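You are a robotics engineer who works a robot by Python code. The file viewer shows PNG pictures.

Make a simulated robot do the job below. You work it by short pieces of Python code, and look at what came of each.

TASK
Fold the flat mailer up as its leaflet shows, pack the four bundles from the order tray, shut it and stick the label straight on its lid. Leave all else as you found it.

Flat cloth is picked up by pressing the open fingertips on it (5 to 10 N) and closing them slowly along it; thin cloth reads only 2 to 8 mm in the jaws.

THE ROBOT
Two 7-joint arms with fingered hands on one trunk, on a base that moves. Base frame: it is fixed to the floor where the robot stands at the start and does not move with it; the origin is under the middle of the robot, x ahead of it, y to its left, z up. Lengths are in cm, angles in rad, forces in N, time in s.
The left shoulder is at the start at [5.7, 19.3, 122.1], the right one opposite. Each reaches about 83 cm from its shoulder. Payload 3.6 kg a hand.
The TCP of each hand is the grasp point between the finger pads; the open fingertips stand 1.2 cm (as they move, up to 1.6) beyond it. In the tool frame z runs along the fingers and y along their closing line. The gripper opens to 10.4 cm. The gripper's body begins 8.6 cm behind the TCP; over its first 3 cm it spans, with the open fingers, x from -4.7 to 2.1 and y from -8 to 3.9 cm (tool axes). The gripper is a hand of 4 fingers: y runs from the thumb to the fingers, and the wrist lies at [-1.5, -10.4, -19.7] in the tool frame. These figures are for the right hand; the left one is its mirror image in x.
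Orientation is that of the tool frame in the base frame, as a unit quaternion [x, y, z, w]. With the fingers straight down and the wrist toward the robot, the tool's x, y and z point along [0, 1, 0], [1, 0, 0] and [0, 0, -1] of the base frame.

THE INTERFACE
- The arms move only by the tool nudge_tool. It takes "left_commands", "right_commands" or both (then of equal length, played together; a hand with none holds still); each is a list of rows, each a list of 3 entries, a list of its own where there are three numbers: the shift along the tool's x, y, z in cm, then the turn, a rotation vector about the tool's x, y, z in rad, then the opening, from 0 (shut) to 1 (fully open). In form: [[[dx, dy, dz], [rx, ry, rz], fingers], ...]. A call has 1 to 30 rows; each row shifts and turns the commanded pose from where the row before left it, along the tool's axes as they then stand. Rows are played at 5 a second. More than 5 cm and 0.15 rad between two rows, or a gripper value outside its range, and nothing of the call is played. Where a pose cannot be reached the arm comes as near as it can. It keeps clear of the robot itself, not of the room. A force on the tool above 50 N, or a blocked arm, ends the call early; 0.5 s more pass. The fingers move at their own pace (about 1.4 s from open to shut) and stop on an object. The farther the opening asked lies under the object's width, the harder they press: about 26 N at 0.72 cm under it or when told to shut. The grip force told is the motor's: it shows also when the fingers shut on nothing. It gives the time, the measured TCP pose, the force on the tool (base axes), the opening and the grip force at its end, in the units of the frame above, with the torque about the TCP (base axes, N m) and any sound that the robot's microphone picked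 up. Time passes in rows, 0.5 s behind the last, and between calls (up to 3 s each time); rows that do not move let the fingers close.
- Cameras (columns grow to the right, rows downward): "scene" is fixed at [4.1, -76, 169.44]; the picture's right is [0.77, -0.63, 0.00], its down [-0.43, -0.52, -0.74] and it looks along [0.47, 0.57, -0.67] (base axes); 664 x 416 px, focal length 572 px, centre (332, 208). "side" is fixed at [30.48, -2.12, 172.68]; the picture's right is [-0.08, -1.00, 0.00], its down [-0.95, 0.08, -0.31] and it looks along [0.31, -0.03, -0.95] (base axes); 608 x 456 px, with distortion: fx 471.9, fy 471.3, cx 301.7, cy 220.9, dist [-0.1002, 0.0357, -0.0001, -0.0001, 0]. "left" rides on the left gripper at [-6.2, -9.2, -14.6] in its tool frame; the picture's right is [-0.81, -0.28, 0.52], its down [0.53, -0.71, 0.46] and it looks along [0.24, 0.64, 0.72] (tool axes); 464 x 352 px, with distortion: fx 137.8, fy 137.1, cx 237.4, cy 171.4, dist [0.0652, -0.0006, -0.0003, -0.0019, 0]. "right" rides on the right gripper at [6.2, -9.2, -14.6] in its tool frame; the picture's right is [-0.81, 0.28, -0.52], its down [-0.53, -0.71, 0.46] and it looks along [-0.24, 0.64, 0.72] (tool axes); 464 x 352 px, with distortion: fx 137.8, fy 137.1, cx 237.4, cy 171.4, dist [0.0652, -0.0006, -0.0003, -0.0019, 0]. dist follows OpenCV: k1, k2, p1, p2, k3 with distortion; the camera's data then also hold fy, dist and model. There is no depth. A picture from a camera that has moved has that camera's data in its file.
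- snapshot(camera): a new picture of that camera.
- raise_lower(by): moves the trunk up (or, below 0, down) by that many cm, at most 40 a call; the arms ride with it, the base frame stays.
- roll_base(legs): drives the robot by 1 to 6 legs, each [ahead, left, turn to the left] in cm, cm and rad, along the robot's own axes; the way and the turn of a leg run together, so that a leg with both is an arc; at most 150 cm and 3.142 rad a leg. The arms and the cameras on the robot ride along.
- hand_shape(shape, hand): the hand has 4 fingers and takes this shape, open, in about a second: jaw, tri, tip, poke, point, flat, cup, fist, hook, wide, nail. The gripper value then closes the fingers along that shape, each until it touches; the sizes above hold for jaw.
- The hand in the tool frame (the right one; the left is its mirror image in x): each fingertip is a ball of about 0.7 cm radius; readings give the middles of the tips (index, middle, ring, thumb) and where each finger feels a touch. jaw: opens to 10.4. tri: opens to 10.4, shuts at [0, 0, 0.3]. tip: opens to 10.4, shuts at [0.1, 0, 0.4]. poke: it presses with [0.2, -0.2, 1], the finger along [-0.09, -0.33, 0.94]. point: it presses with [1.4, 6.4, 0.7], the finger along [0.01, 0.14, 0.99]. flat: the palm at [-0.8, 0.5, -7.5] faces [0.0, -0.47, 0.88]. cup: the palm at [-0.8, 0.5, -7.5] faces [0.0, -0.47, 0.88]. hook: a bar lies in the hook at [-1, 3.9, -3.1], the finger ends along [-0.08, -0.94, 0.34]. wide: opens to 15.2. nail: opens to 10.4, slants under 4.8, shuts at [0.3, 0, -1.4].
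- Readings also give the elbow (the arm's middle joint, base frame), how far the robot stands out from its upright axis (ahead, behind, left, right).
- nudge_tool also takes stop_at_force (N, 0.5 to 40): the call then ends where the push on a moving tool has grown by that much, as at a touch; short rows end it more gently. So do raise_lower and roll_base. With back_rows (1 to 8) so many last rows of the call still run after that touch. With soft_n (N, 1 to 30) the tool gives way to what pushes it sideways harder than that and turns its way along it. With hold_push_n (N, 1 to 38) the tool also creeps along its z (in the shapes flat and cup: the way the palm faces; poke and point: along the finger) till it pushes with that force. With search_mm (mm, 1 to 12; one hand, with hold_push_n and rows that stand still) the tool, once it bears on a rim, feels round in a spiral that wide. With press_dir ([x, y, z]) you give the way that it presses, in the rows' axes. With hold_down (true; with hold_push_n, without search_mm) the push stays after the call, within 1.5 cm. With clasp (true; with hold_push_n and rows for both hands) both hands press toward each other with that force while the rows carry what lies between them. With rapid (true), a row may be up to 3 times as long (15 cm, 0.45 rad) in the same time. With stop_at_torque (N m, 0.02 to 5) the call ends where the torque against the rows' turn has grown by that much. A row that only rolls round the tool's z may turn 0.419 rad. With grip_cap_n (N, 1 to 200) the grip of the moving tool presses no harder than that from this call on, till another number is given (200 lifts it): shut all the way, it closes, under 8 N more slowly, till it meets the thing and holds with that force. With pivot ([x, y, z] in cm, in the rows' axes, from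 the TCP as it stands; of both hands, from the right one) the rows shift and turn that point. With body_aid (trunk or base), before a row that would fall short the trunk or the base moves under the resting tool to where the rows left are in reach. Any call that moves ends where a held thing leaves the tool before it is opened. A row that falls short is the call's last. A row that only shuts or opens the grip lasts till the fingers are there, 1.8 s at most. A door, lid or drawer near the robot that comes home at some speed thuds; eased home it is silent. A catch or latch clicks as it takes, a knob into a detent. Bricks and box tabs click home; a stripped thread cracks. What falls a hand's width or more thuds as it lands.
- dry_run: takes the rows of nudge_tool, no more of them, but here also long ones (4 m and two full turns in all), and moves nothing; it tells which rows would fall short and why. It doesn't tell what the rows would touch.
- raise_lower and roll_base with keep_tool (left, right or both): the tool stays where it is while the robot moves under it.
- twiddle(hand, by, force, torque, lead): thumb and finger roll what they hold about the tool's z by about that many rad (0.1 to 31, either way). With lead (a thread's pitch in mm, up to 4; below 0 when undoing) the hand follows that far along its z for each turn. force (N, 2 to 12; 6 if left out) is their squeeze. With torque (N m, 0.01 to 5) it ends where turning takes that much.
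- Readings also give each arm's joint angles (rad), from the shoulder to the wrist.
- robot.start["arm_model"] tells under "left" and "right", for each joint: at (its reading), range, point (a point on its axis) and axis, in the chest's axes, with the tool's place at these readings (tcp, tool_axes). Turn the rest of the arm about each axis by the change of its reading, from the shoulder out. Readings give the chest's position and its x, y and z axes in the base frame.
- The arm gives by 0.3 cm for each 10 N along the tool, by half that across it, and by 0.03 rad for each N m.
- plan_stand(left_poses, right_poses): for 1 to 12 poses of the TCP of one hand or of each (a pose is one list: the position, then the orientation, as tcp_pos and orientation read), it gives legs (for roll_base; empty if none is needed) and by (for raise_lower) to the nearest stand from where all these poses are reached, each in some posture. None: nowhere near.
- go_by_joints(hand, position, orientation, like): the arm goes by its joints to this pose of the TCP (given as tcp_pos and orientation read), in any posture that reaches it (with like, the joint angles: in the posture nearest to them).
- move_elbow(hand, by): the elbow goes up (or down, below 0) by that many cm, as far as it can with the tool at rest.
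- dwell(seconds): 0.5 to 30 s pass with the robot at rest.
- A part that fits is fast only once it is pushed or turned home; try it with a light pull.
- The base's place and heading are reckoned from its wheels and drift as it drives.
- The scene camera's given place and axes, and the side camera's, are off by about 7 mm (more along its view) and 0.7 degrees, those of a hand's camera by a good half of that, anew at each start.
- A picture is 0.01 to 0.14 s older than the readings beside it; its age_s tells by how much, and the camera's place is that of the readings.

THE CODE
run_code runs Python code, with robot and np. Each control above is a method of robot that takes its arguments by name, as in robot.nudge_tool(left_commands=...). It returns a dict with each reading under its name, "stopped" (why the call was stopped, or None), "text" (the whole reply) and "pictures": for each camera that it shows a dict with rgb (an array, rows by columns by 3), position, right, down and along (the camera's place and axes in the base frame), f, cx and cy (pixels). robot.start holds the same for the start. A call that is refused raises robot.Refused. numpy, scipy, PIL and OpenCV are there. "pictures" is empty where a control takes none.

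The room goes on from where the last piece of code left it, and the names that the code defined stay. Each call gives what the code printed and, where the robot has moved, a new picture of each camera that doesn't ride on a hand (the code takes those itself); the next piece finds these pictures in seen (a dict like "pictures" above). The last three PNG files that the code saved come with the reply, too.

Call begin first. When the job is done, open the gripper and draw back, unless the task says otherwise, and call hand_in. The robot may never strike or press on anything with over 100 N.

Request:
begin()

```text
The code runs in /workdir/runs/start0.
time_s: 0.0
left_tcp_pos: [34.93, 30.29, 93.6]
left_orientation: [0.707, 0.707, 0.0, 0.0]
left_contact_force: [-0.4, -0.1, 0.1]
left_torque: [0.02, 0.03, -0.03]
left_gripper_width: 10.42
left_grasp_force: 0.0
left_shape: jaw
left_fingertips: [[-0.57, 5.85, 0.27], [1.14, 5.92, 0.35], [2.84, 6.02, 0.05], [0.06, -5.9, 0.23]]
left_joint angles: [0.159, 0.527, 0.414, 2.51, 0.649, -1.663, 0.204]
left_elbow: [2.15, 36.18, 95.9]
right_tcp_pos: [35.17, -4.85, 91.34]
right_orientation: [0.707, 0.707, 0.001, 0.0]
right_contact_force: [0.0, -0.4, 0.2]
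right_torque: [0.0, -0.03, 0.01]
right_gripper_width: 10.35
right_grasp_force: 0.1
right_shape: jaw
right_fingertips: [[0.57, 5.81, 0.32], [-1.12, 5.92, 0.47], [-2.81, 5.93, 0.05], [0.02, -5.85, 0.22]]
right_joint angles: [0.429, 0.066, -0.628, 2.464, -0.321, -1.894, 0.459]
right_elbow: [8.84, -19.49, 90.9]
trunk travel left (down, up): [-45.0, 8.6]
robot x, y, heading: [-0.06, -0.2, 0.002]
stands out: [42.8, 26.0, 43.1, 27.1]
chest position: [3.84, 0.02, 122.91]
chest axes: [[0.9193, 0.0, -0.3935], [0.0, 1.0, 0.0], [0.3935, 0.0, 0.9193]]
at 0 s; pictures: scene, side
```

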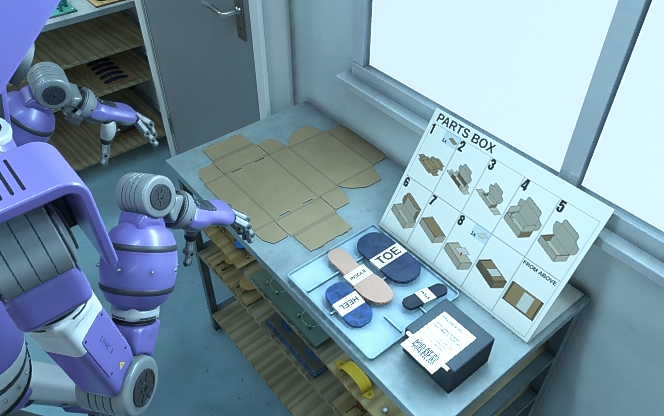

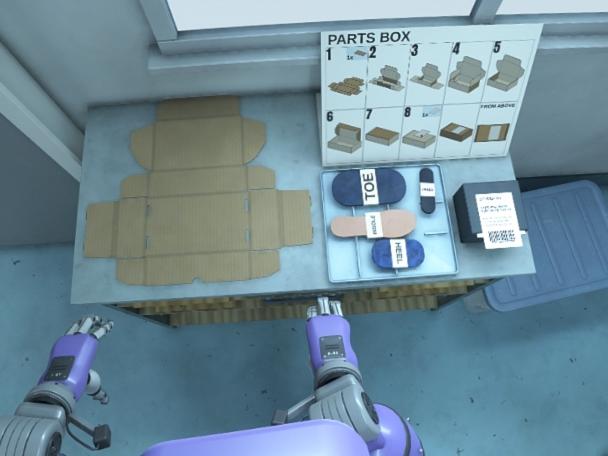

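```python
from PIL import Image
import cv2, os
print(robot.start.keys())
P=robot.start['pictures']
for k in P: print(k,{a:(b if a!='rgb' else b.shape) for a,b in P[k].items()})
def save(img,name,box=None,s=3):
    im=Image.fromarray(np.asarray(img).astype(np.uint8))
    if box: im=im.crop(box)
    im=im.resize((int(im.width*s),int(im.height*s)),Image.LANCZOS)
    im.save(name)
save(P['side']['rgb'],'a.png',(310,15,550,175),6)
save(P['scene']['rgb'],'b.png',(370,95,625,345),5)
save(P['side']['rgb'],'c.png',(70,85,330,300),5)
print(robot.start['arm_model'])
print(os.getcwd())
```

```text
dict_keys(['stopped', 'text', 'time_s', 'left_tcp_pos', 'left_orientation', 'left_contact_force', 'left_torque', 'left_gripper_width', 'left_grasp_force', 'left_shape', 'left_fingertips', 'left_joint angles', 'left_elbow', 'right_tcp_pos', 'right_orientation', 'right_contact_force', 'right_torque', 'right_gripper_width', 'right_grasp_force', 'right_shape', 'right_fingertips', 'right_joint angles', 'right_elbow', 'trunk travel left (down, up)', 'robot x, y, heading', 'stands out', 'chest position', 'chest axes', 'pictures', 'arm_model'])
scene {'position': array([  4.1 , -76.  , 169.44]), 'right': array([ 0.7739, -0.6333,  0.    ]), 'down': array([-0.4267, -0.5214, -0.7389]), 'along': array([ 0.468 ,  0.5719, -0.6738]), 'f': 571.5, 'cx': 332.0, 'cy': 208.0, 'age_s': 0.082, 'rgb': (416, 664, 3)}
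right {'position': array([ 26.16,   1.24, 105.9 ]), 'right': array([ 0.2765, -0.8102,  0.5168]), 'down': array([-0.7138, -0.5333, -0.454 ]), 'along': array([ 0.6434, -0.2434, -0.7258]), 'f': 137.8, 'cx': 237.4, 'cy': 171.4, 'fy': 137.1, 'dist': array([ 0.0652, -0.0006, -0.0003, -0.0019,  0.    ]), 'model': 'radial', 'age_s': 0.09, 'rgb': (352, 464, 3)}
left {'position': array([ 25.98,  24.14, 108.22]), 'right': array([-0.2753, -0.8108, -0.5166]), 'down': array([-0.714 ,  0.5322, -0.4549]), 'along': array([ 0.6438,  0.2436, -0.7254]), 'f': 137.8, 'cx': 237.4, 'cy': 171.4, 'fy': 137.1, 'dist': array([ 0.0652, -0.0006, -0.0003, -0.0019,  0.    ]), 'model': 'radial', 'age_s': 0.108, 'rgb': (352, 464, 3)}
side {'position': array([ 30.48,  -2.12, 172.68]), 'right': array([-0.0823, -0.9966,  0.    ]), 'down': array([-0.9482,  0.0783, -0.3077]), 'along': array([ 0.3067, -0.0253, -0.9515]), 'f': 471.9, 'cx': 301.7, 'cy': 220.9, 'fy': 471.3, 'dist': array([-1.002e-01,  3.570e-02, -1.000e-04, -1.000e-04,  0.000e+00]), 'model': 'radial', 'age_s': 0.082, 'rgb': (456, 608, 3)}
{'left': {'at': [0.15882, 0.52761, 0.41312, 2.50996, 0.64944, -1.66365, 0.20385], 'range': [[-1.15192, 2.96706], [-0.40143, 2.56563], [-2.56563, 2.56563], [0.03491, 2.51327], [-2.86234, 2.86234], [-2.00713, 2.00713], [-3.00197, 3.00197]], 'point': [[2.0, 12.46, 0.0], [2.0, 19.26, 0.0], [3.28, 23.97, -7.99], [8.81, 35.98, -25.61], [14.83, 35.8, -18.05], [22.75, 31.86, -0.58], [27.53, 31.86, -3.32]], 'axis': [[0.0, -1.0, 0.0], [0.9874, 0.0, 0.1582], [-0.1367, -0.5034, 0.8532], [0.4693, -0.7914, -0.3917], [-0.4047, 0.2015, -0.892], [-0.1008, -0.9793, -0.1755], [-0.8674, 0.0001, 0.4976]], 'slides': [False, False, False, False, False, False, False], 'tcp': [40.11, 30.35, -14.61], 'tool_axes': [[0.0001, 1.0, -0.0001],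 [0.9194, -0.0001, 0.3933], [0.3933, -0.0001, -0.9194]]}, 'right': {'at': [0.42848, 0.06685, -0.62884, 2.46388, -0.32044, -1.89316, 0.45867], 'range': [[-1.15192, 2.96706], [-0.40143, 2.56563], [-2.56563, 2.56563], [0.03491, 2.51327], [-2.86234, 2.86234], [-2.00713, 2.00713], [-3.00197, 3.00197]], 'point': [[2.0, -12.46, 0.0], [2.0, -19.26, 0.0], [5.88, -19.89, -8.49], [17.13, -19.64, -27.44], [20.96, -14.55, -20.17], [23.87, -6.33, -2.63], [28.64, -6.33, -5.37]], 'axis': [[0.0, -1.0, 0.0], [-0.9096, 0.0, -0.4155], [0.4146, -0.0668, -0.9076], [0.5125, -0.8069, 0.2936], [0.1485, 0.42, 0.8953], [0.2201, -0.8966, 0.3842], [0.8674, -0.0003, -0.4976]], 'slides': [False, False, False, False, False, False, False], 'tcp': [41.23, -4.83, -16.66], 'tool_axes': [[0.0002, 1.0, -0.0001], [0.9194, -0.0002, 0.3933], [0.3933, -0.0002, -0.9194]]}}
/workdir/runs/start0
at 0 s; pictures: a.png, b.png, c.png
```

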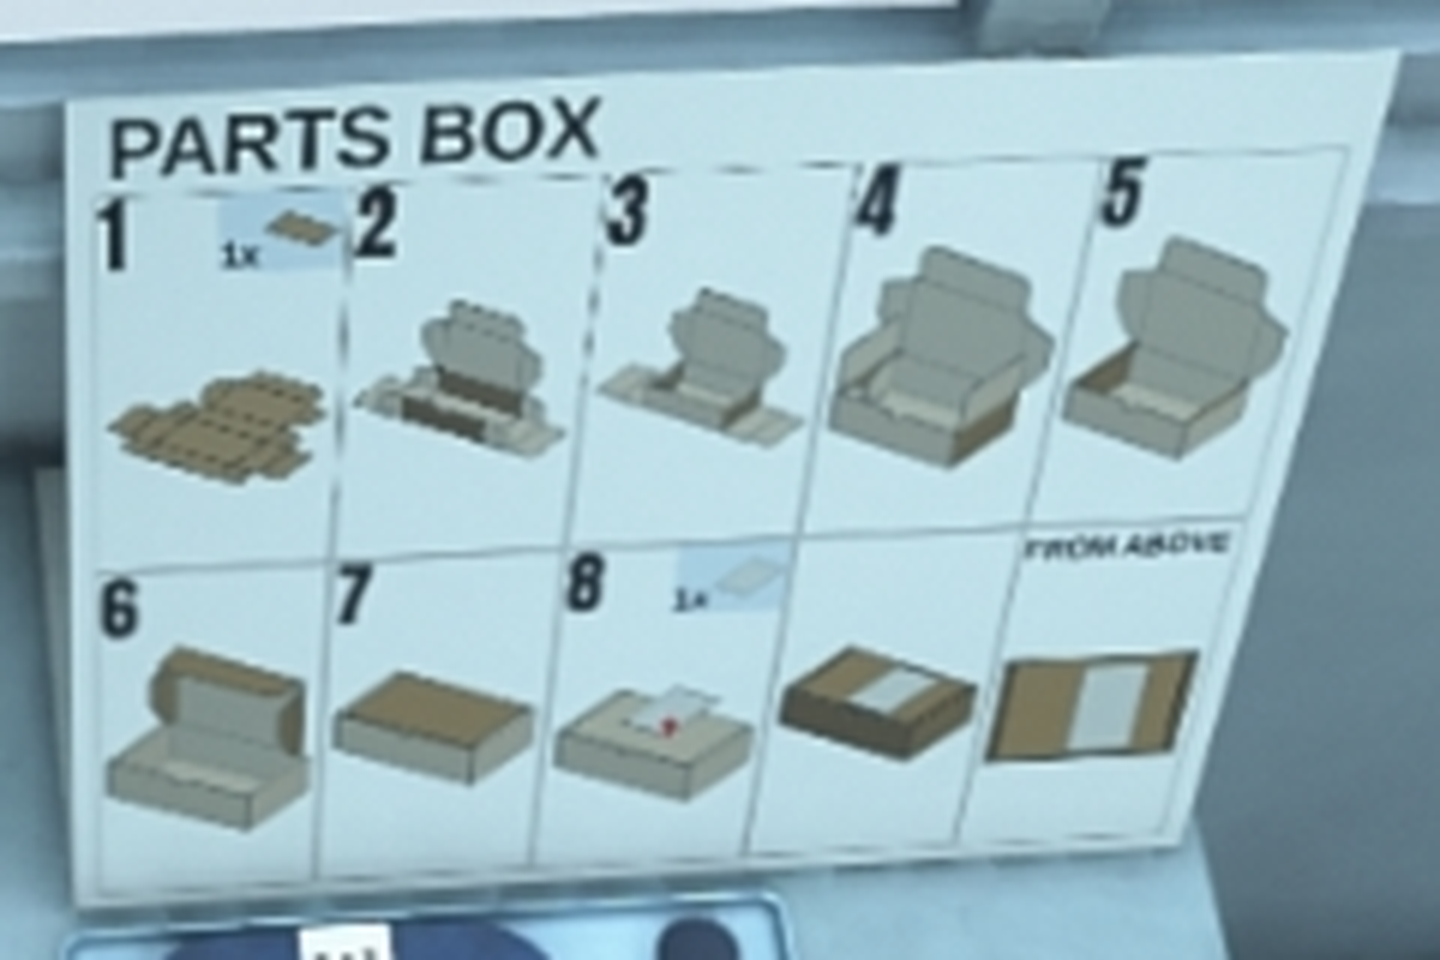

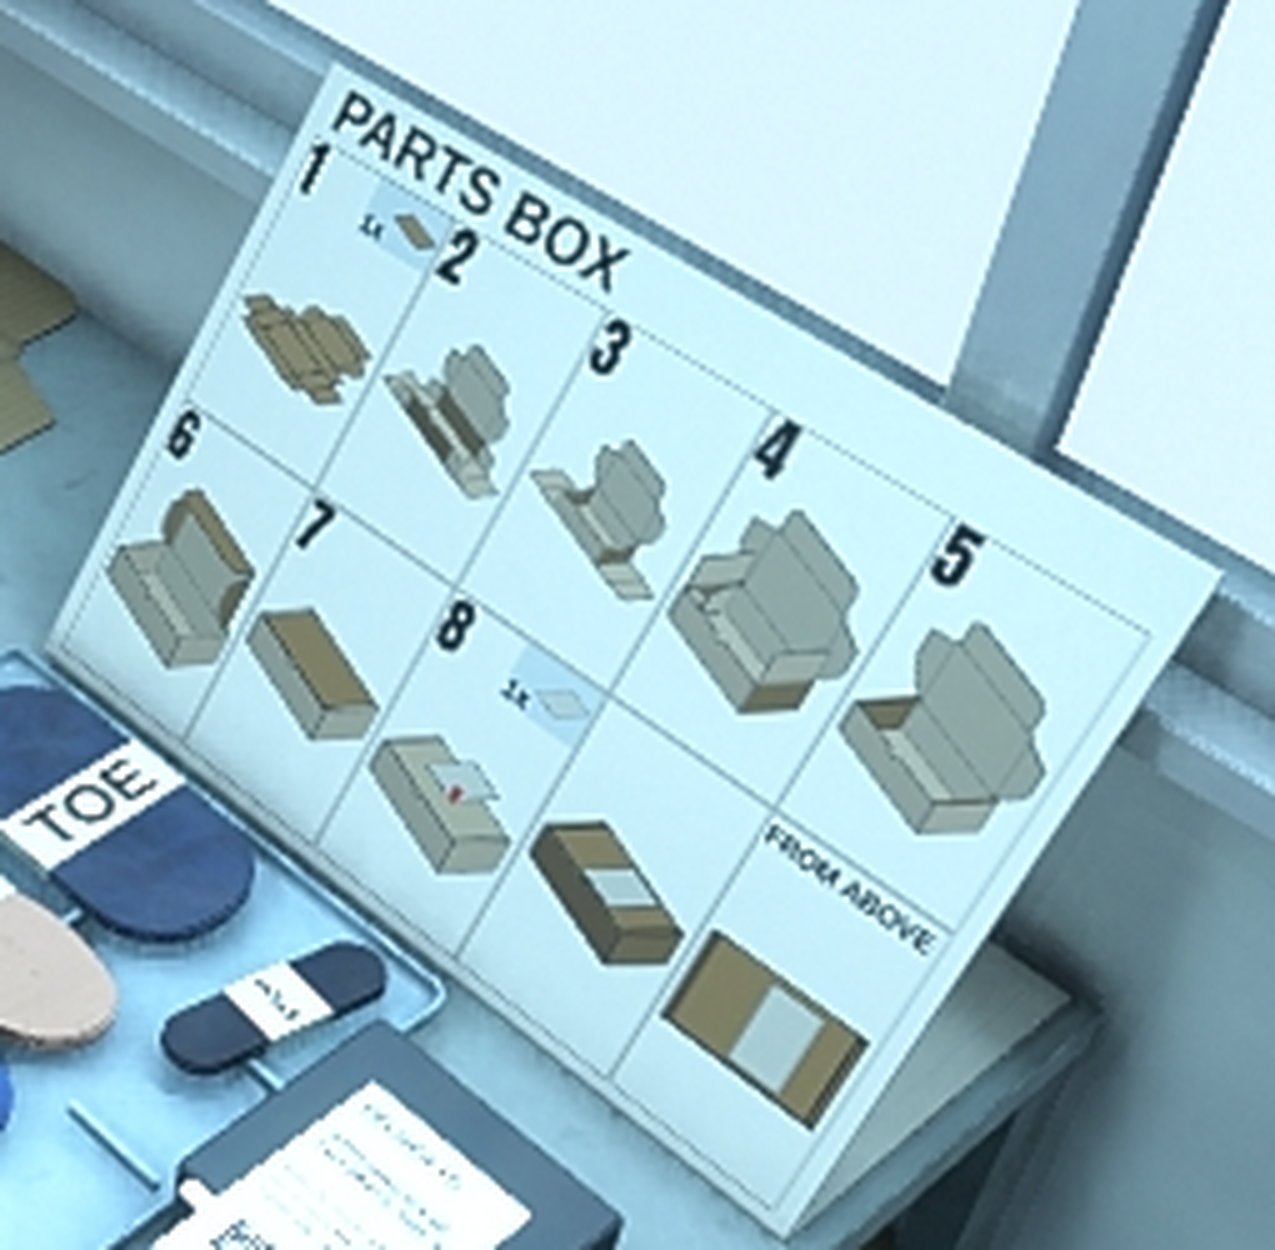

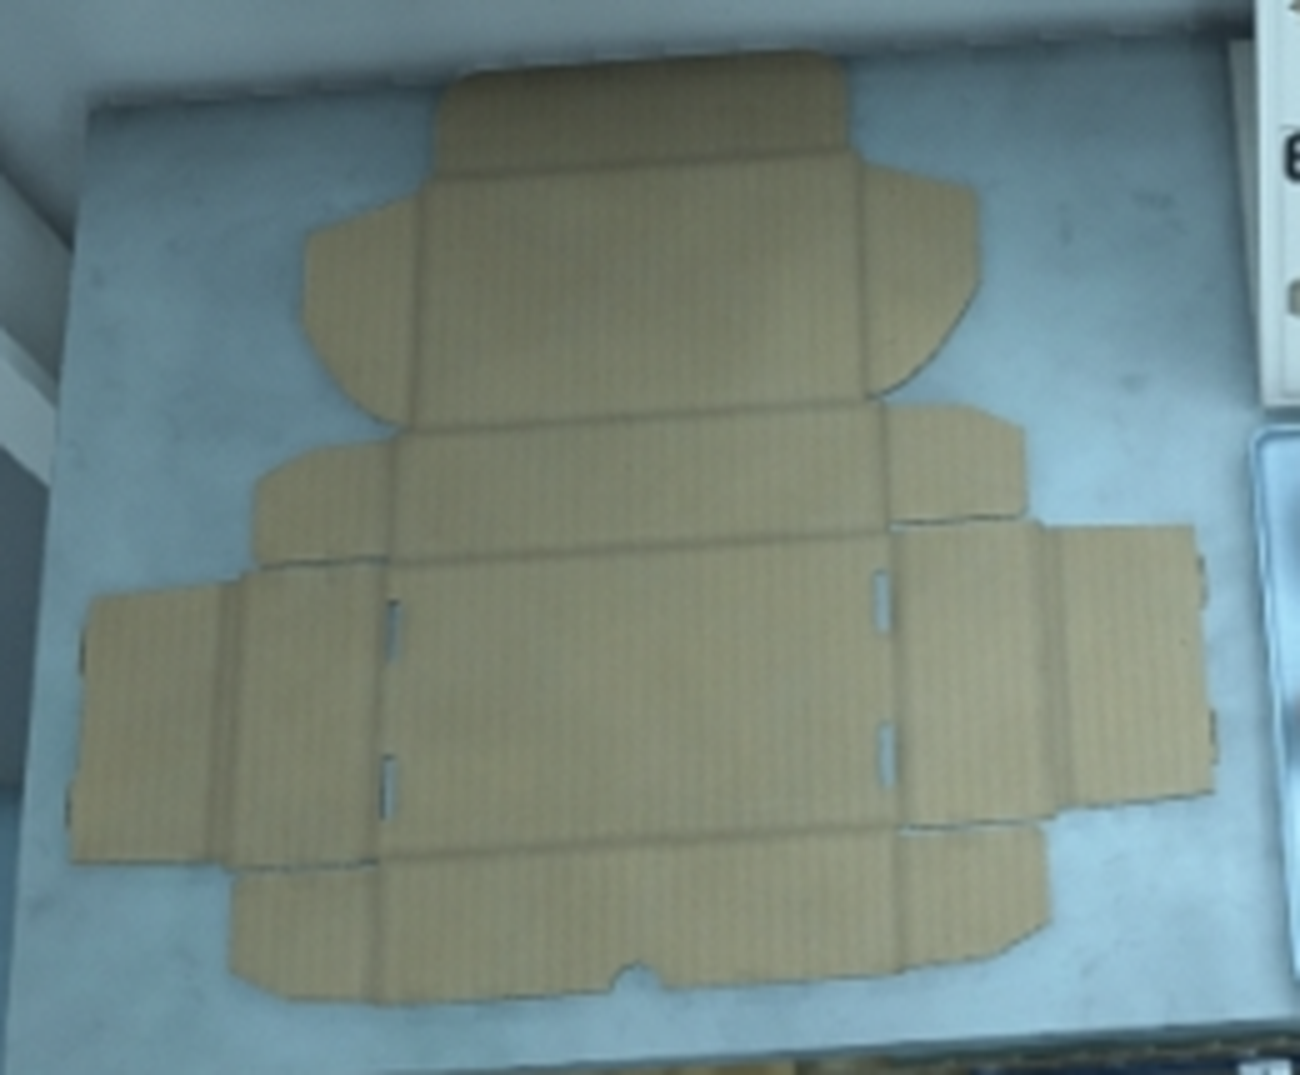

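```python
from scipy.spatial.transform import Rotation as Rot
from PIL import ImageDraw
np.set_printoptions(precision=2,suppress=True,linewidth=160)
def K(c):
    return np.array([[c['f'],0,c['cx']],[0,c.get('fy',c['f']),c['cy']],[0,0,1.]]), np.array(c.get('dist',np.zeros(5)),float)
def RC(c): return np.array([c['right'],c['down'],c['along']],float)
def ray(c,u,v):
    k,d=K(c)
    p=cv2.undistortPointsIter(np.array([[[u,v]]],float),k,d,None,None,(3,50,1e-9))[0,0]
    r=RC(c).T@np.array([p[0],p[1],1.]); return np.array(c['position'],float), r/np.linalg.norm(r)
def onz(c,u,v,z):
    o,r=ray(c,u,v); return o+r*(z-o[2])/r[2]
def proj(c,X):
    X=np.atleast_2d(np.array(X,float)); k,d=K(c)
    Xc=(X-np.array(c['position']))@RC(c).T
    p,_=cv2.projectPoints(Xc,np.zeros(3),np.zeros(3),k,d); return p[:,0,:]
def tri(*obs):
    A=np.zeros((3,3));b=np.zeros(3);L=[]
    for c,u,v in obs:
        o,r=ray(c,u,v);M=np.eye(3)-np.outer(r,r);A+=M;b+=M@o;L.append((o,M))
    X=np.linalg.solve(A,b); return X,[round(float(np.linalg.norm(M@(X-o))),2) for o,M in L]
def zoom(c,name,box=None,s=4,grid=10,pts=None):
    img=c['rgb'] if isinstance(c,dict) else c
    im=Image.fromarray(np.asarray(img).astype(np.uint8))
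    if box is None: box=(0,0,im.width,im.height)
    im=im.crop(box); im=im.resize((int(im.width*s),int(im.height*s)),Image.BICUBIC)
    d=ImageDraw.Draw(im)
    if grid:
        for u in range((box[0]//grid+1)*grid,box[2],grid):
            x=(u+.5-box[0])*s; d.line([x,0,x,6],fill=(255,255,0)); 
            if u%(2*grid)==0: d.text((x-8,8),str(u),fill=(255,255,0))
        for v in range((box[1]//grid+1)*grid,box[3],grid):
            y=(v+.5-box[1])*s; d.line([0,y,6,y],fill=(255,255,0)); 
            if v%(2*grid)==0: d.text((8,y-5),str(v),fill=(255,255,0))
    if pts is not None:
        for u,v in pts:
            x=(u+.5-box[0])*s;y=(v+.5-box[1])*s; d.ellipse([x-2,y-2,x+2,y+2],fill=(255,0,0))
    im.save(name)
zoom(P['scene'],'a.png',(160,95,400,275),6)
zoom(P['scene'],'b.png',(280,215,510,400),6)
zoom(P['side'],'c.png',(310,155,550,295),6)
```

```text
at 0 s; pictures: a.png, b.png, c.png
```

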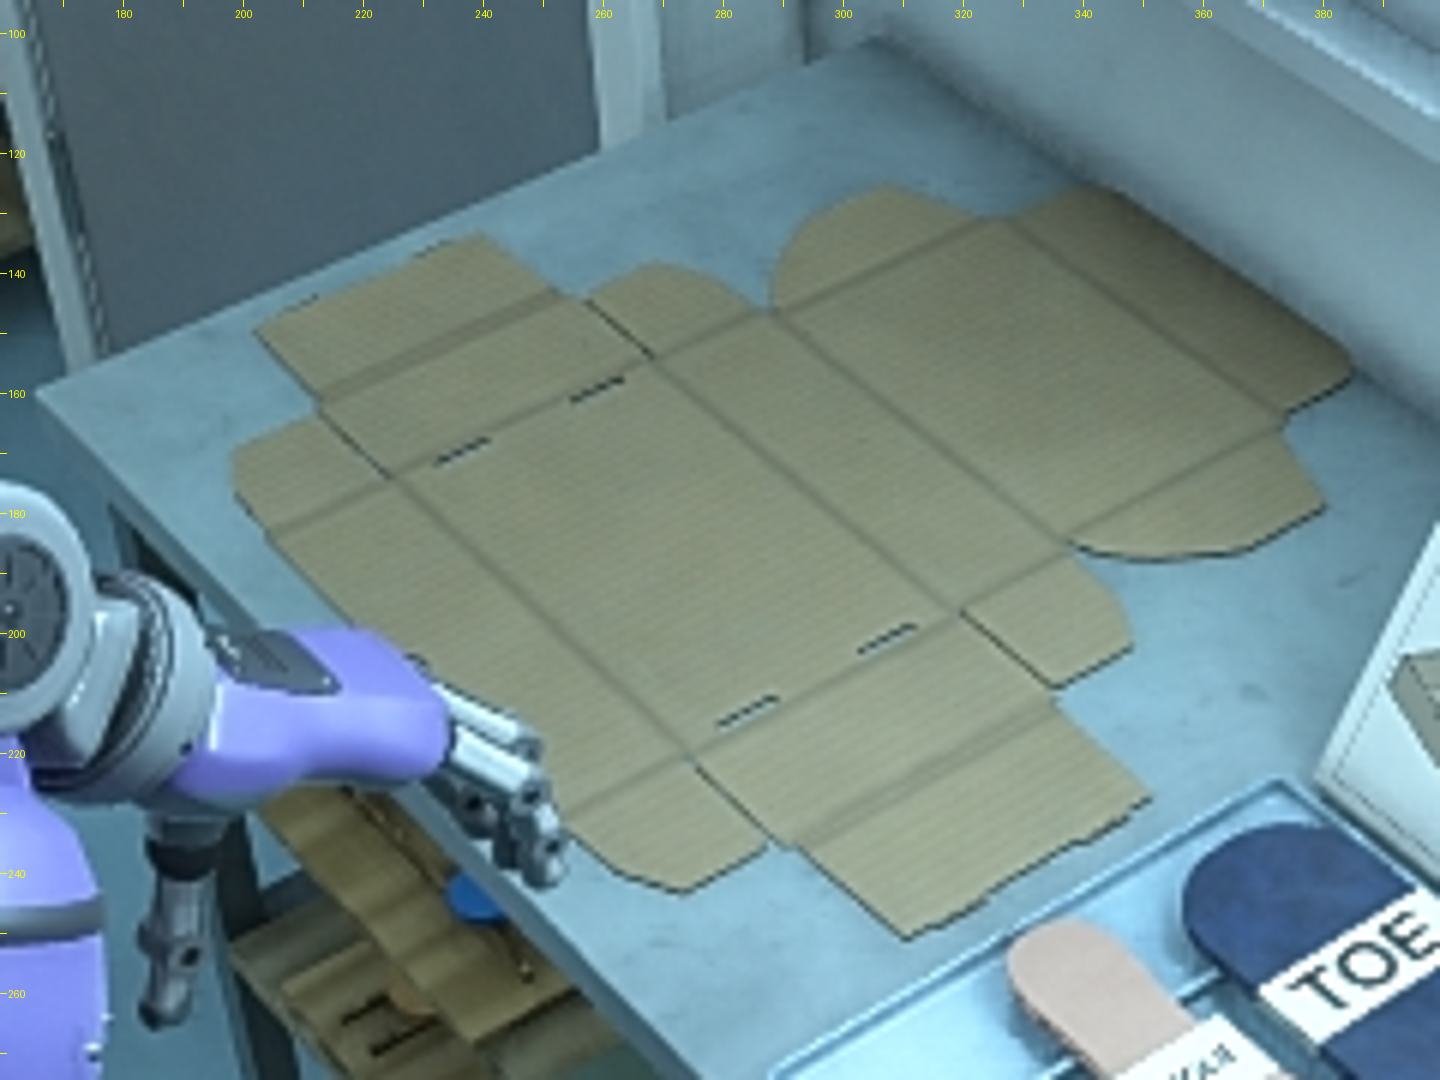

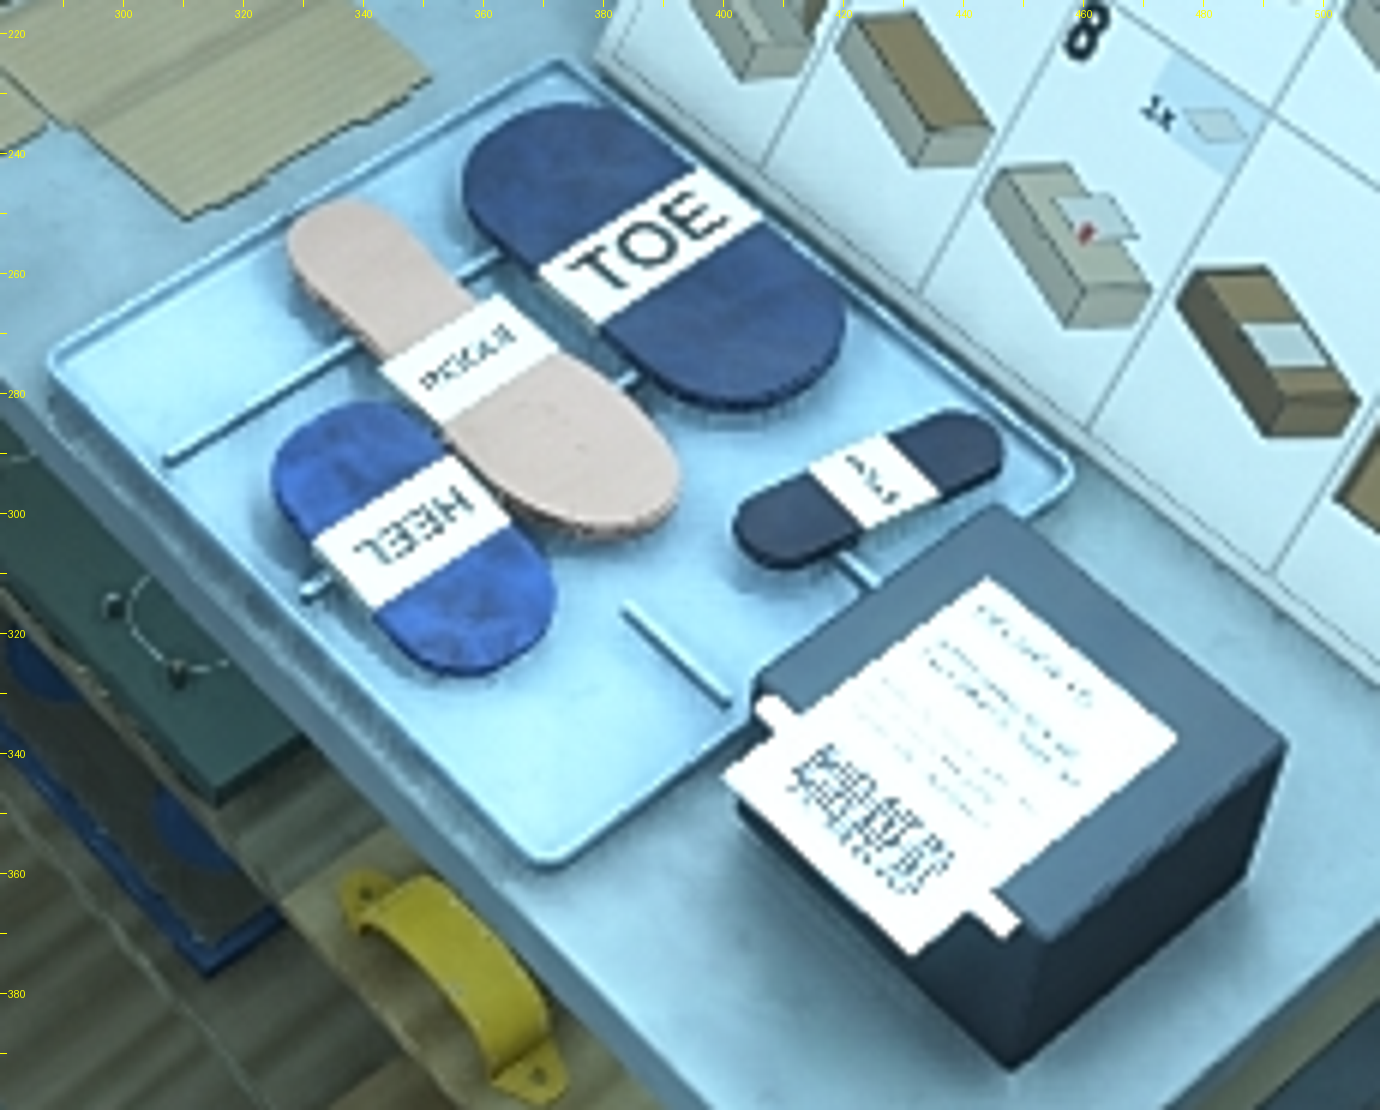

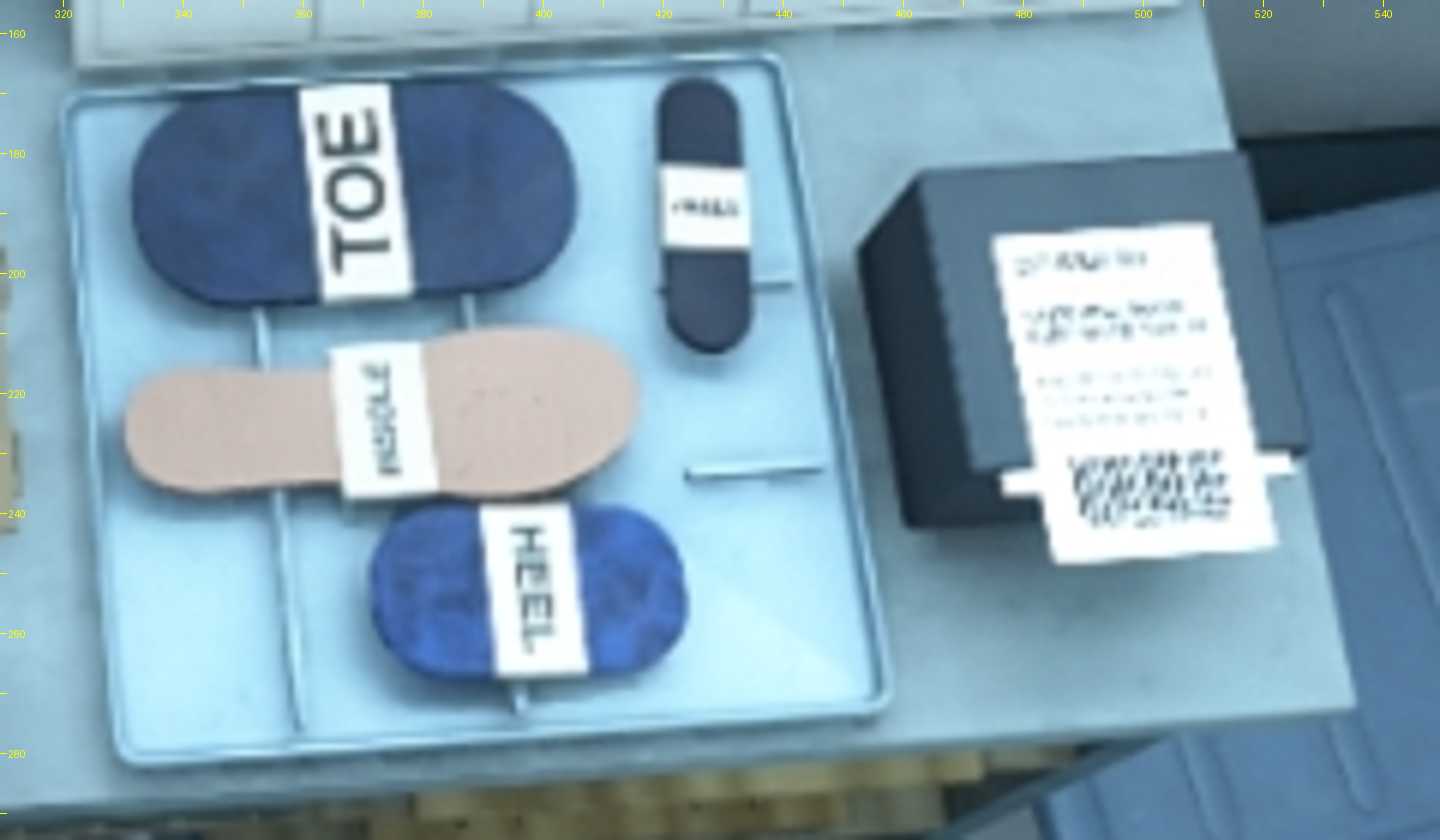

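```python
SD=P['side'];SC=P['scene']
def sd(x,y): return (70+x/5-.5,85+y/5-.5)
def sc(x,y): return (160+x/6-.5,95+y/6-.5)
pairs={
'base FL':((380,860),(393,478)),
'base FR':((900,828),(692,760)),
'base BR':((890,530),(960,610)),
'base BL':((390,562),(655,356)),
'L inner F':((72,862),(254,331)),
'L inner B':((93,598),(482,233)),
'R inner F':((1215,793),(906,940)),
'R inner B':((1194,526),(1153,798)),
'lid R wing':((975,187),(1327,507)),
'lid hinge R':((868,398),(1068,543)),
'lid hinge L':((412,430),(772,312)),
'lid top R':((860,156),(1280,420)),
'lid top L':((422,186),(1000,218)),
'table BL':((88,105),(877,38)),
}
for k,(a,b) in pairs.items():
    print(k,*tri((SD,*sd(*a)),(SC,*sc(*b))))
def sd2(x,y): return (310+x/6-.5,155+y/6-.5)
def sc2(x,y): return (280+x/6-.5,215+y/6-.5)
for k,(a,b) in {'lab BL':((992,237),(988,577)),'lab BR':((1211,224),(1179,738)),'lab FL':((1055,565),(722,776)),'lab FR':((1278,545),(913,956)),
 'disp BL':((920,172),(996,505)),'disp BR':((1247,152),(1288,745)),
 'toe BL':((299,90),(700,168)),'toe BR':((387,84),(763,216)),'toe FL':((322,298),(540,270)),'toe FR':((413,293),(598,322)),
 'ins BL':((330,347),(497,293)),'ins FL':((343,497),(382,366)),'ins FR':((439,493),(441,424)),'ins BR':((421,342),(559,347)),
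 'heel BL':((480,506),(449,455)),'heel BR':((570,503),(508,515)),'heel FL':((497,675),(312,541)),'heel FR':((590,672),(373,608)),
 'str BL':((660,164),(887,433)),'str BR':((747,168),(941,488)),'str FL':((664,246),(807,467)),'str FR':((751,249),(864,527))}.items():
    print(k,*tri((SD,*sd2(*a)),(SC,*sc2(*b))))
print('table FL',*tri((SD,70.5,304),(SC,*sc(36,391))))
```

```text
base FL [55.29 28.57 78.02] [0.63, 0.63]
base FR [55.22  6.84 77.55] [0.46, 0.46]
base BR [68.25  6.55 78.31] [0.45, 0.45]
base BL [68.44 28.21 78.44] [0.58, 0.58]
L inner F [56.28 42.   77.57] [0.7, 0.7]
L inner B [67.99 41.51 78.02] [0.66, 0.66]
R inner F [55.54 -6.32 77.99] [0.45, 0.45]
R inner B [67.39 -6.47 78.11] [0.5, 0.5]
lid R wing [84.42  2.01 78.34] [0.63, 0.63]
lid hinge R [74.6   7.27 78.06] [0.52, 0.52]
lid hinge L [74.29 27.3  78.74] [0.72, 0.72]
lid top R [86.21  7.05 78.95] [0.54, 0.54]
lid top L [87.05 27.26 78.15] [0.49, 0.49]
table BL [92.52 43.34 78.21] [0.87, 0.87]
lab BL [ 60.96 -39.27  85.64] [0.37, 0.37]
lab BR [ 60.79 -46.81  85.83] [0.35, 0.35]
lab FL [ 49.72 -39.22  85.52] [0.31, 0.31]
lab FR [ 49.71 -46.76  85.54] [0.33, 0.33]
disp BL [ 63.53 -37.38  85.29] [0.43, 0.43]
disp BR [ 63.37 -48.85  85.44] [0.4, 0.4]
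toe BL [ 70.39 -17.67  80.13] [0.44, 0.44]
toe BR [ 70.39 -20.85  80.17] [0.4, 0.4]
toe FL [ 62.62 -17.57  79.9 ] [0.38, 0.38]
toe FR [ 62.48 -20.74  80.02] [0.4, 0.4]
ins BL [ 60.66 -17.57  80.1 ] [0.45, 0.45]
ins FL [ 55.43 -17.43  79.84] [0.36, 0.36]
ins FR [ 55.27 -20.71  79.92] [0.36, 0.36]
ins BR [ 60.64 -20.77  80.07] [0.41, 0.41]
heel BL [ 54.59 -21.99  80.07] [0.43, 0.43]
heel BR [ 54.45 -25.1   80.02] [0.42, 0.42]
heel FL [ 48.78 -21.8   79.93] [0.39, 0.39]
heel FR [ 48.67 -25.01  79.73] [0.37, 0.37]
str BL [ 66.83 -30.35  79.63] [0.34, 0.34]
str BR [ 66.26 -33.32  80.02] [0.36, 0.36]
str FL [ 63.54 -29.86  79.96] [0.4, 0.4]
str FR [ 63.12 -32.88  80.1 ] [0.41, 0.41]
table FL [46.64 44.46 77.32] [0.58, 0.58]
at 0 s; pictures: none, as the robot has not moved
```

```python
import time
S=dict(robot.start)
def upd(r):
    global S
    for k,v in r.items():
        if k!='pictures': S[k]=v
    return r
def topview(c,name=None,xr=(40,98),yr=(-12,48),z=78.2,s=20,grid=True,ret=False):
    xs=np.arange(xr[1],xr[0],-1/s); ys=np.arange(yr[1],yr[0],-1/s)
    YY,XX=np.meshgrid(ys,xs)
    uv=fproj(c,np.stack([XX.ravel(),YY.ravel(),np.full(XX.size,z)],1)).reshape(len(xs),len(ys),2).astype(np.float32)
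    im=Image.fromarray(cv2.remap(np.asarray(c['rgb']).astype(np.uint8),uv[...,0],uv[...,1],cv2.INTER_CUBIC))
    if ret: return np.array(im)
    d=ImageDraw.Draw(im)
    for x in range(int(np.ceil(xr[0])),int(xr[1])+1):
        v=(xr[1]-x)*s; d.line([0,v,10 if x%5==0 else 4,v],fill=(255,255,0))
        if x%5==0: d.text((12,v-5),str(x),fill=(255,255,0))
    for y in range(int(np.ceil(yr[0])),int(yr[1])+1):
        u=(yr[1]-y)*s; d.line([u,0,u,10 if y%5==0 else 4],fill=(255,255,0))
        if y%5==0: d.text((u-5,12),str(y),fill=(255,255,0))
    if grid:
        for x in range(int(np.ceil(xr[0]/5))*5,int(xr[1])+1,5):
            for y in range(int(np.ceil(yr[0]/5))*5,int(yr[1])+1,5):
                u=(yr[1]-y)*s;v=(xr[1]-x)*s; d.line([u-3,v,u+3,v],fill=(255,0,0));d.line([u,v-3,u,v+3],fill=(255,0,0))
    if name: im.save(name)
    return im
def fproj(c,X):
    X=np.atleast_2d(np.array(X,float)); k,d=K(c)
    Xc=(X-np.array(c['position']))@RC(c).T
    zz=np.maximum(Xc[:,2],1e-3)
    x=Xc[:,0]/zz;y=Xc[:,1]/zz;r2=x*x+y*y
    g=1+d[0]*r2+d[1]*r2**2+d[4]*r2**3
    xd=x*g+2*d[2]*x*y+d[3]*(r2+2*x*x); yd=y*g+d[2]*(r2+2*y*y)+2*d[3]*x*y
    o=np.stack([k[0,0]*xd+k[0,2],k[1,1]*yd+k[1,2]],1)
    o[(Xc[:,2]<0.1)|(r2>12)]=-1e4
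    return o
topview(SD,'a.png'); topview(SC,'b.png')
save(np.hstack([P['left']['rgb'],P['right']['rgb']]),'c.png',None,1.7)
print(robot.start['text'])
print([m for m in dir(robot) if not m.startswith('_')])
```

```text
time_s: 0.0
left_tcp_pos: [34.93, 30.29, 93.6]
left_orientation: [0.707, 0.707, 0.0, 0.0]
left_contact_force: [-0.4, -0.1, 0.1]
left_torque: [0.02, 0.03, -0.03]
left_gripper_width: 10.42
left_grasp_force: 0.0
left_shape: jaw
left_fingertips: [[-0.57, 5.85, 0.27], [1.14, 5.92, 0.35], [2.84, 6.02, 0.05], [0.06, -5.9, 0.23]]
left_joint angles: [0.159, 0.527, 0.414, 2.51, 0.649, -1.663, 0.204]
left_elbow: [2.15, 36.18, 95.9]
right_tcp_pos: [35.17, -4.85, 91.34]
right_orientation: [0.707, 0.707, 0.001, 0.0]
right_contact_force: [0.0, -0.4, 0.2]
right_torque: [0.0, -0.03, 0.01]
right_gripper_width: 10.35
right_grasp_force: 0.1
right_shape: jaw
right_fingertips: [[0.57, 5.81, 0.32], [-1.12, 5.92, 0.47], [-2.81, 5.93, 0.05], [0.02, -5.85, 0.22]]
right_joint angles: [0.429, 0.066, -0.628, 2.464, -0.321, -1.894, 0.459]
right_elbow: [8.84, -19.49, 90.9]
trunk travel left (down, up): [-45.0, 8.6]
robot x, y, heading: [-0.06, -0.2, 0.002]
stands out: [42.8, 26.0, 43.1, 27.1]
chest position: [3.84, 0.02, 122.91]
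chest axes: [[0.9193, 0.0, -0.3935], [0.0, 1.0, 0.0], [0.3935, 0.0, 0.9193]]
['Refused', 'start']
at 0 s; pictures: a.png, b.png, c.png
```

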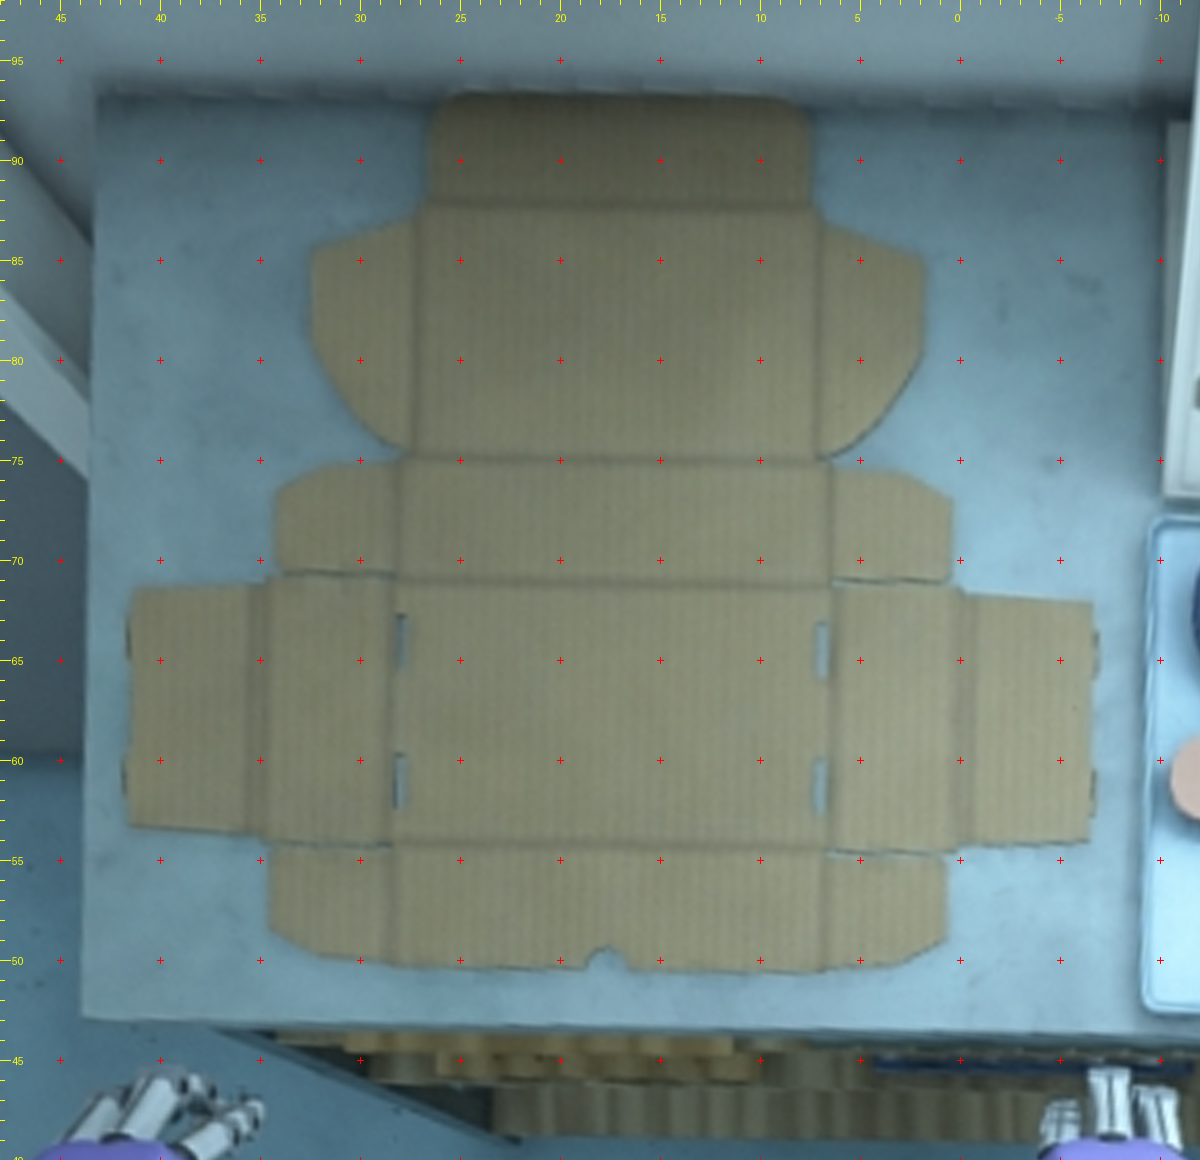

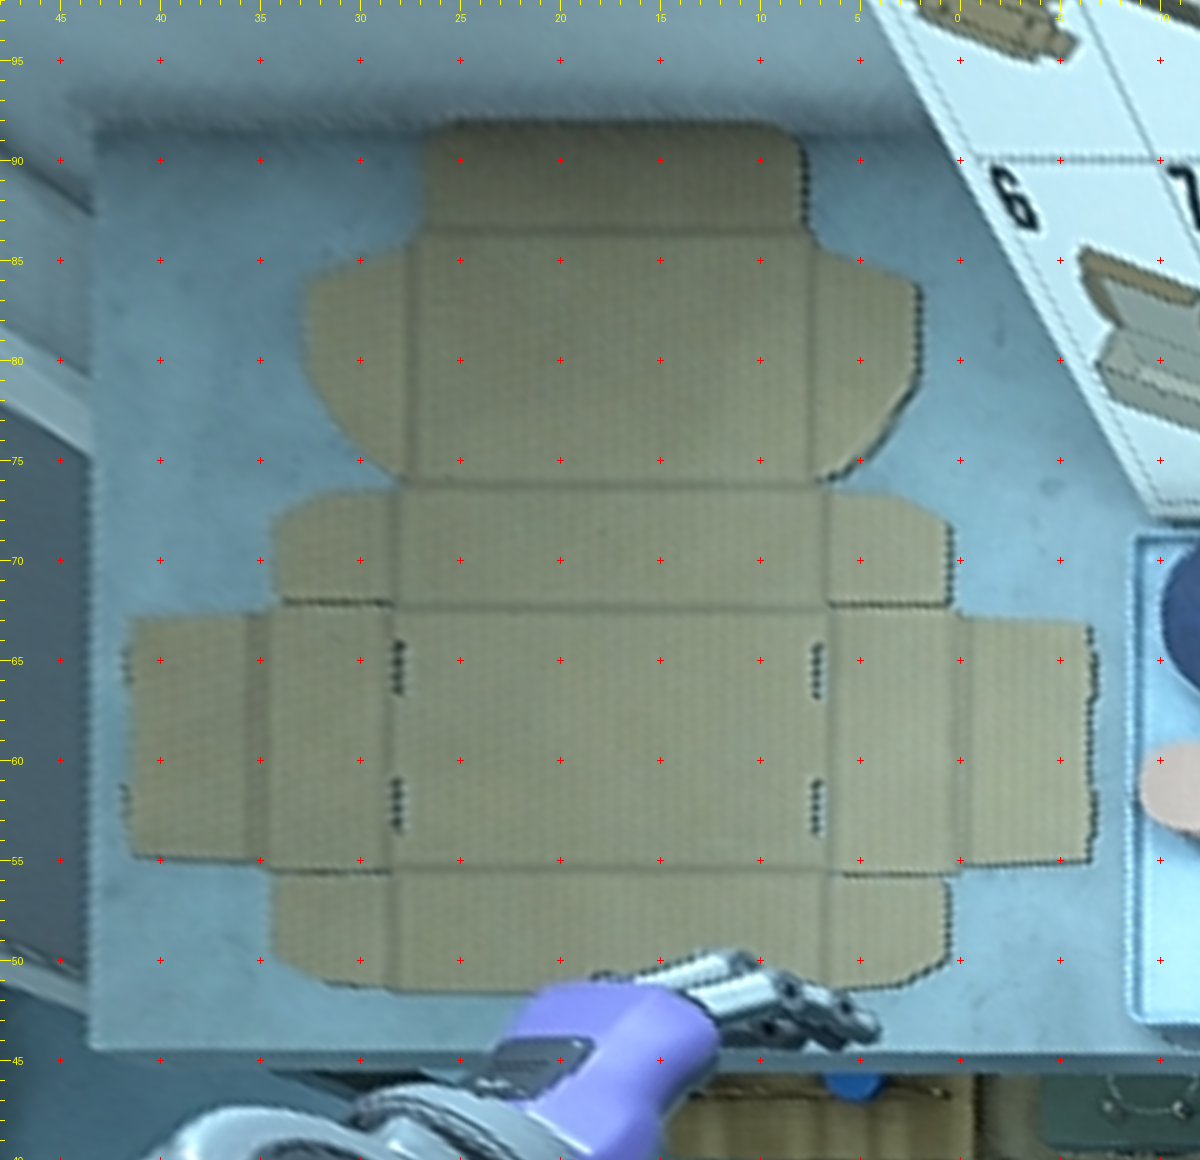

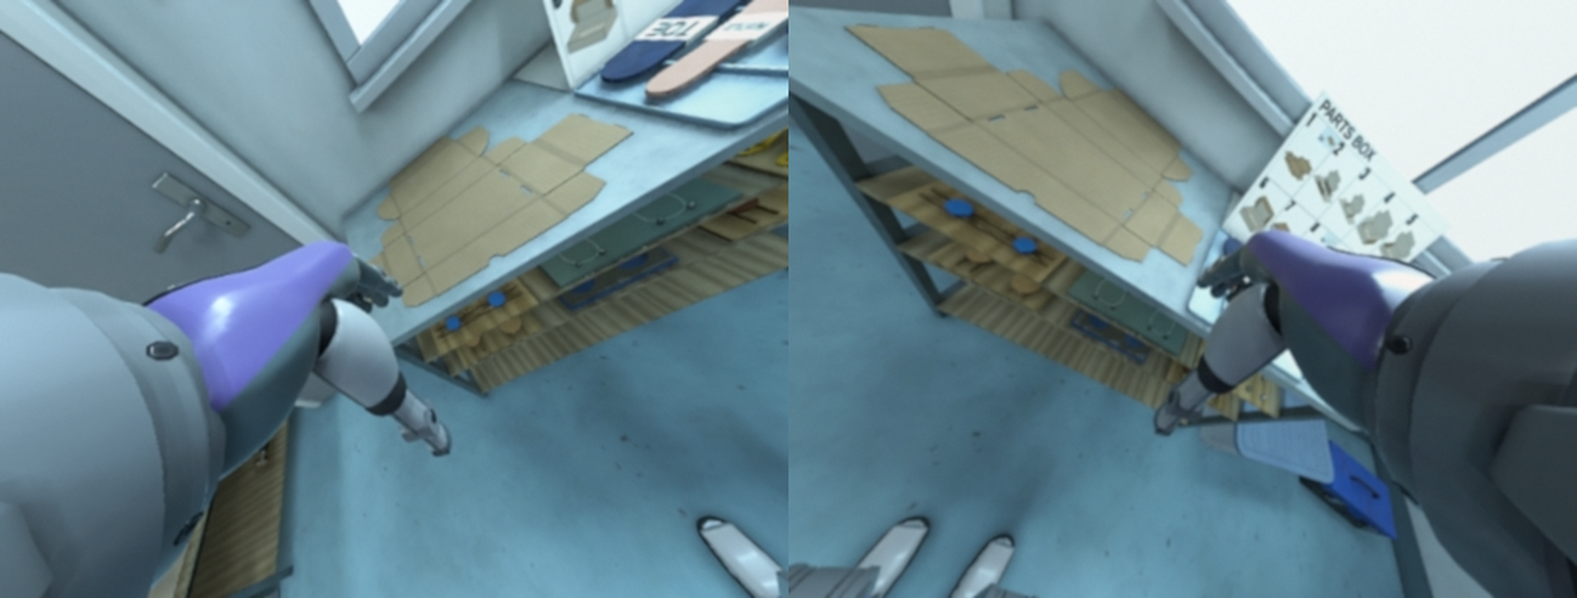

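```python
G={'left':1.0,'right':1.0}
def pose(h): return np.array(S[h+'_tcp_pos'],float), Rot.from_quat(S[h+'_orientation'])
def tips(h):
    p,R=pose(h); return p+R.apply(np.array(S[h+'_fingertips'],float))
def brief(r=None,hs=('left','right')):
    if r is not None and r.get('stopped'): print('STOPPED:',r['stopped'])
    for h in hs:
        print(h[0].upper(),np.array(S[h+'_tcp_pos']),'F',np.array(S[h+'_contact_force']),'T',np.array(S[h+'_torque']),'w',S[h+'_gripper_width'],'g',S[h+'_grasp_force'],'q',np.array(S[h+'_joint angles']))
def snap(c):
    r=robot.snapshot(camera=c); upd(r); return r['pictures'][c]
ims=[];ims2=[]
for sh in ['poke','point','nail','tip','hook','flat']:
    r=upd(robot.hand_shape(shape=sh,hand='right'))
    print(sh,S['right_fingertips'],S['right_gripper_width'])
    a=snap('scene')['rgb'][175:290,165:280]; b=snap('right')['rgb'][110:290,170:350]
    ims.append(np.vstack([cv2.resize(a,(400,400),interpolation=cv2.INTER_CUBIC),cv2.resize(b,(400,400),interpolation=cv2.INTER_CUBIC)]))
print(r['text'])
Image.fromarray(np.hstack(ims[:3])).save('a.png');Image.fromarray(np.hstack(ims[3:])).save('b.png')
print('handle',tri((SC,240,12),(P['left'],195/1.7,205/1.7)))
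```

```text
poke [[0.07, 0.63, 0.46], [-0.89, -0.26, -4.25], [-2.53, -0.74, -5.28], [1.06, 0.05, -3.96]] 0.02
point [[1.35, 6.39, -0.16], [-0.97, -0.82, -5.19], [-2.54, -1.01, -5.84], [1.85, 3.35, -2.71]] 0.02
nail [[0.08, 5.8, 0.19], [-0.95, -0.48, -4.74], [-2.55, -0.79, -5.76], [0.08, -5.55, 0.29]] 9.22
tip [[0.01, 5.91, 0.3], [-0.78, -0.44, -4.68], [-2.46, -0.65, -5.55], [0.14, -5.97, 0.15]] 9.25
hook [[0.79, 3.52, -1.48], [-1.09, 4.01, -0.95], [-2.88, 3.3, -1.53], [4.96, 4.93, -4.29]] 4.0
flat [[1.2, 9.24, -2.09], [-1.12, 10.17, -1.52], [-3.19, 9.23, -1.96], [4.11, 5.61, -4.62]] 9.6
time_s: 10.2
left_tcp_pos: [34.93, 30.29, 93.6]
left_orientation: [0.707, 0.707, 0.0, 0.0]
left_contact_force: [-0.4, -0.1, 0.5]
left_torque: [0.0, 0.0, 0.04]
left_gripper_width: 10.42
left_grasp_force: 0.1
left_shape: jaw
left_fingertips: [[-0.57, 5.85, 0.27], [1.14, 5.92, 0.35], [2.84, 6.02, 0.05], [0.06, -5.9, 0.23]]
left_joint angles: [0.159, 0.527, 0.414, 2.51, 0.649, -1.663, 0.204]
left_elbow: [2.15, 36.18, 95.9]
right_tcp_pos: [35.17, -4.85, 91.34]
right_orientation: [0.707, 0.707, 0.001, 0.0]
right_contact_force: [-0.1, 0.5, 0.2]
right_torque: [0.0, -0.01, 0.01]
right_gripper_width: 9.6
right_grasp_force: 0.0
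right_shape: flat
right_fingertips: [[1.2, 9.24, -2.09], [-1.12, 10.17, -1.52], [-3.19, 9.23, -1.96], [4.11, 5.61, -4.62]]
right_joint angles: [0.429, 0.066, -0.628, 2.464, -0.321, -1.894, 0.459]
right_elbow: [8.84, -19.49, 90.9]
trunk travel left (down, up): [-45.0, 8.6]
robot x, y, heading: [-0.06, -0.2, 0.002]
stands out: [46.4, 26.0, 43.1, 27.1]
chest position: [3.84, 0.02, 122.91]
chest axes: [[0.9193, 0.0, -0.3935], [0.0, 1.0, 0.0], [0.3935, 0.0, 0.9193]]
handle (array([ 83.21,  61.72, 101.53]), [0.01, 0.01])
at 10 s; pictures: scene, side, a.png, b.png
```

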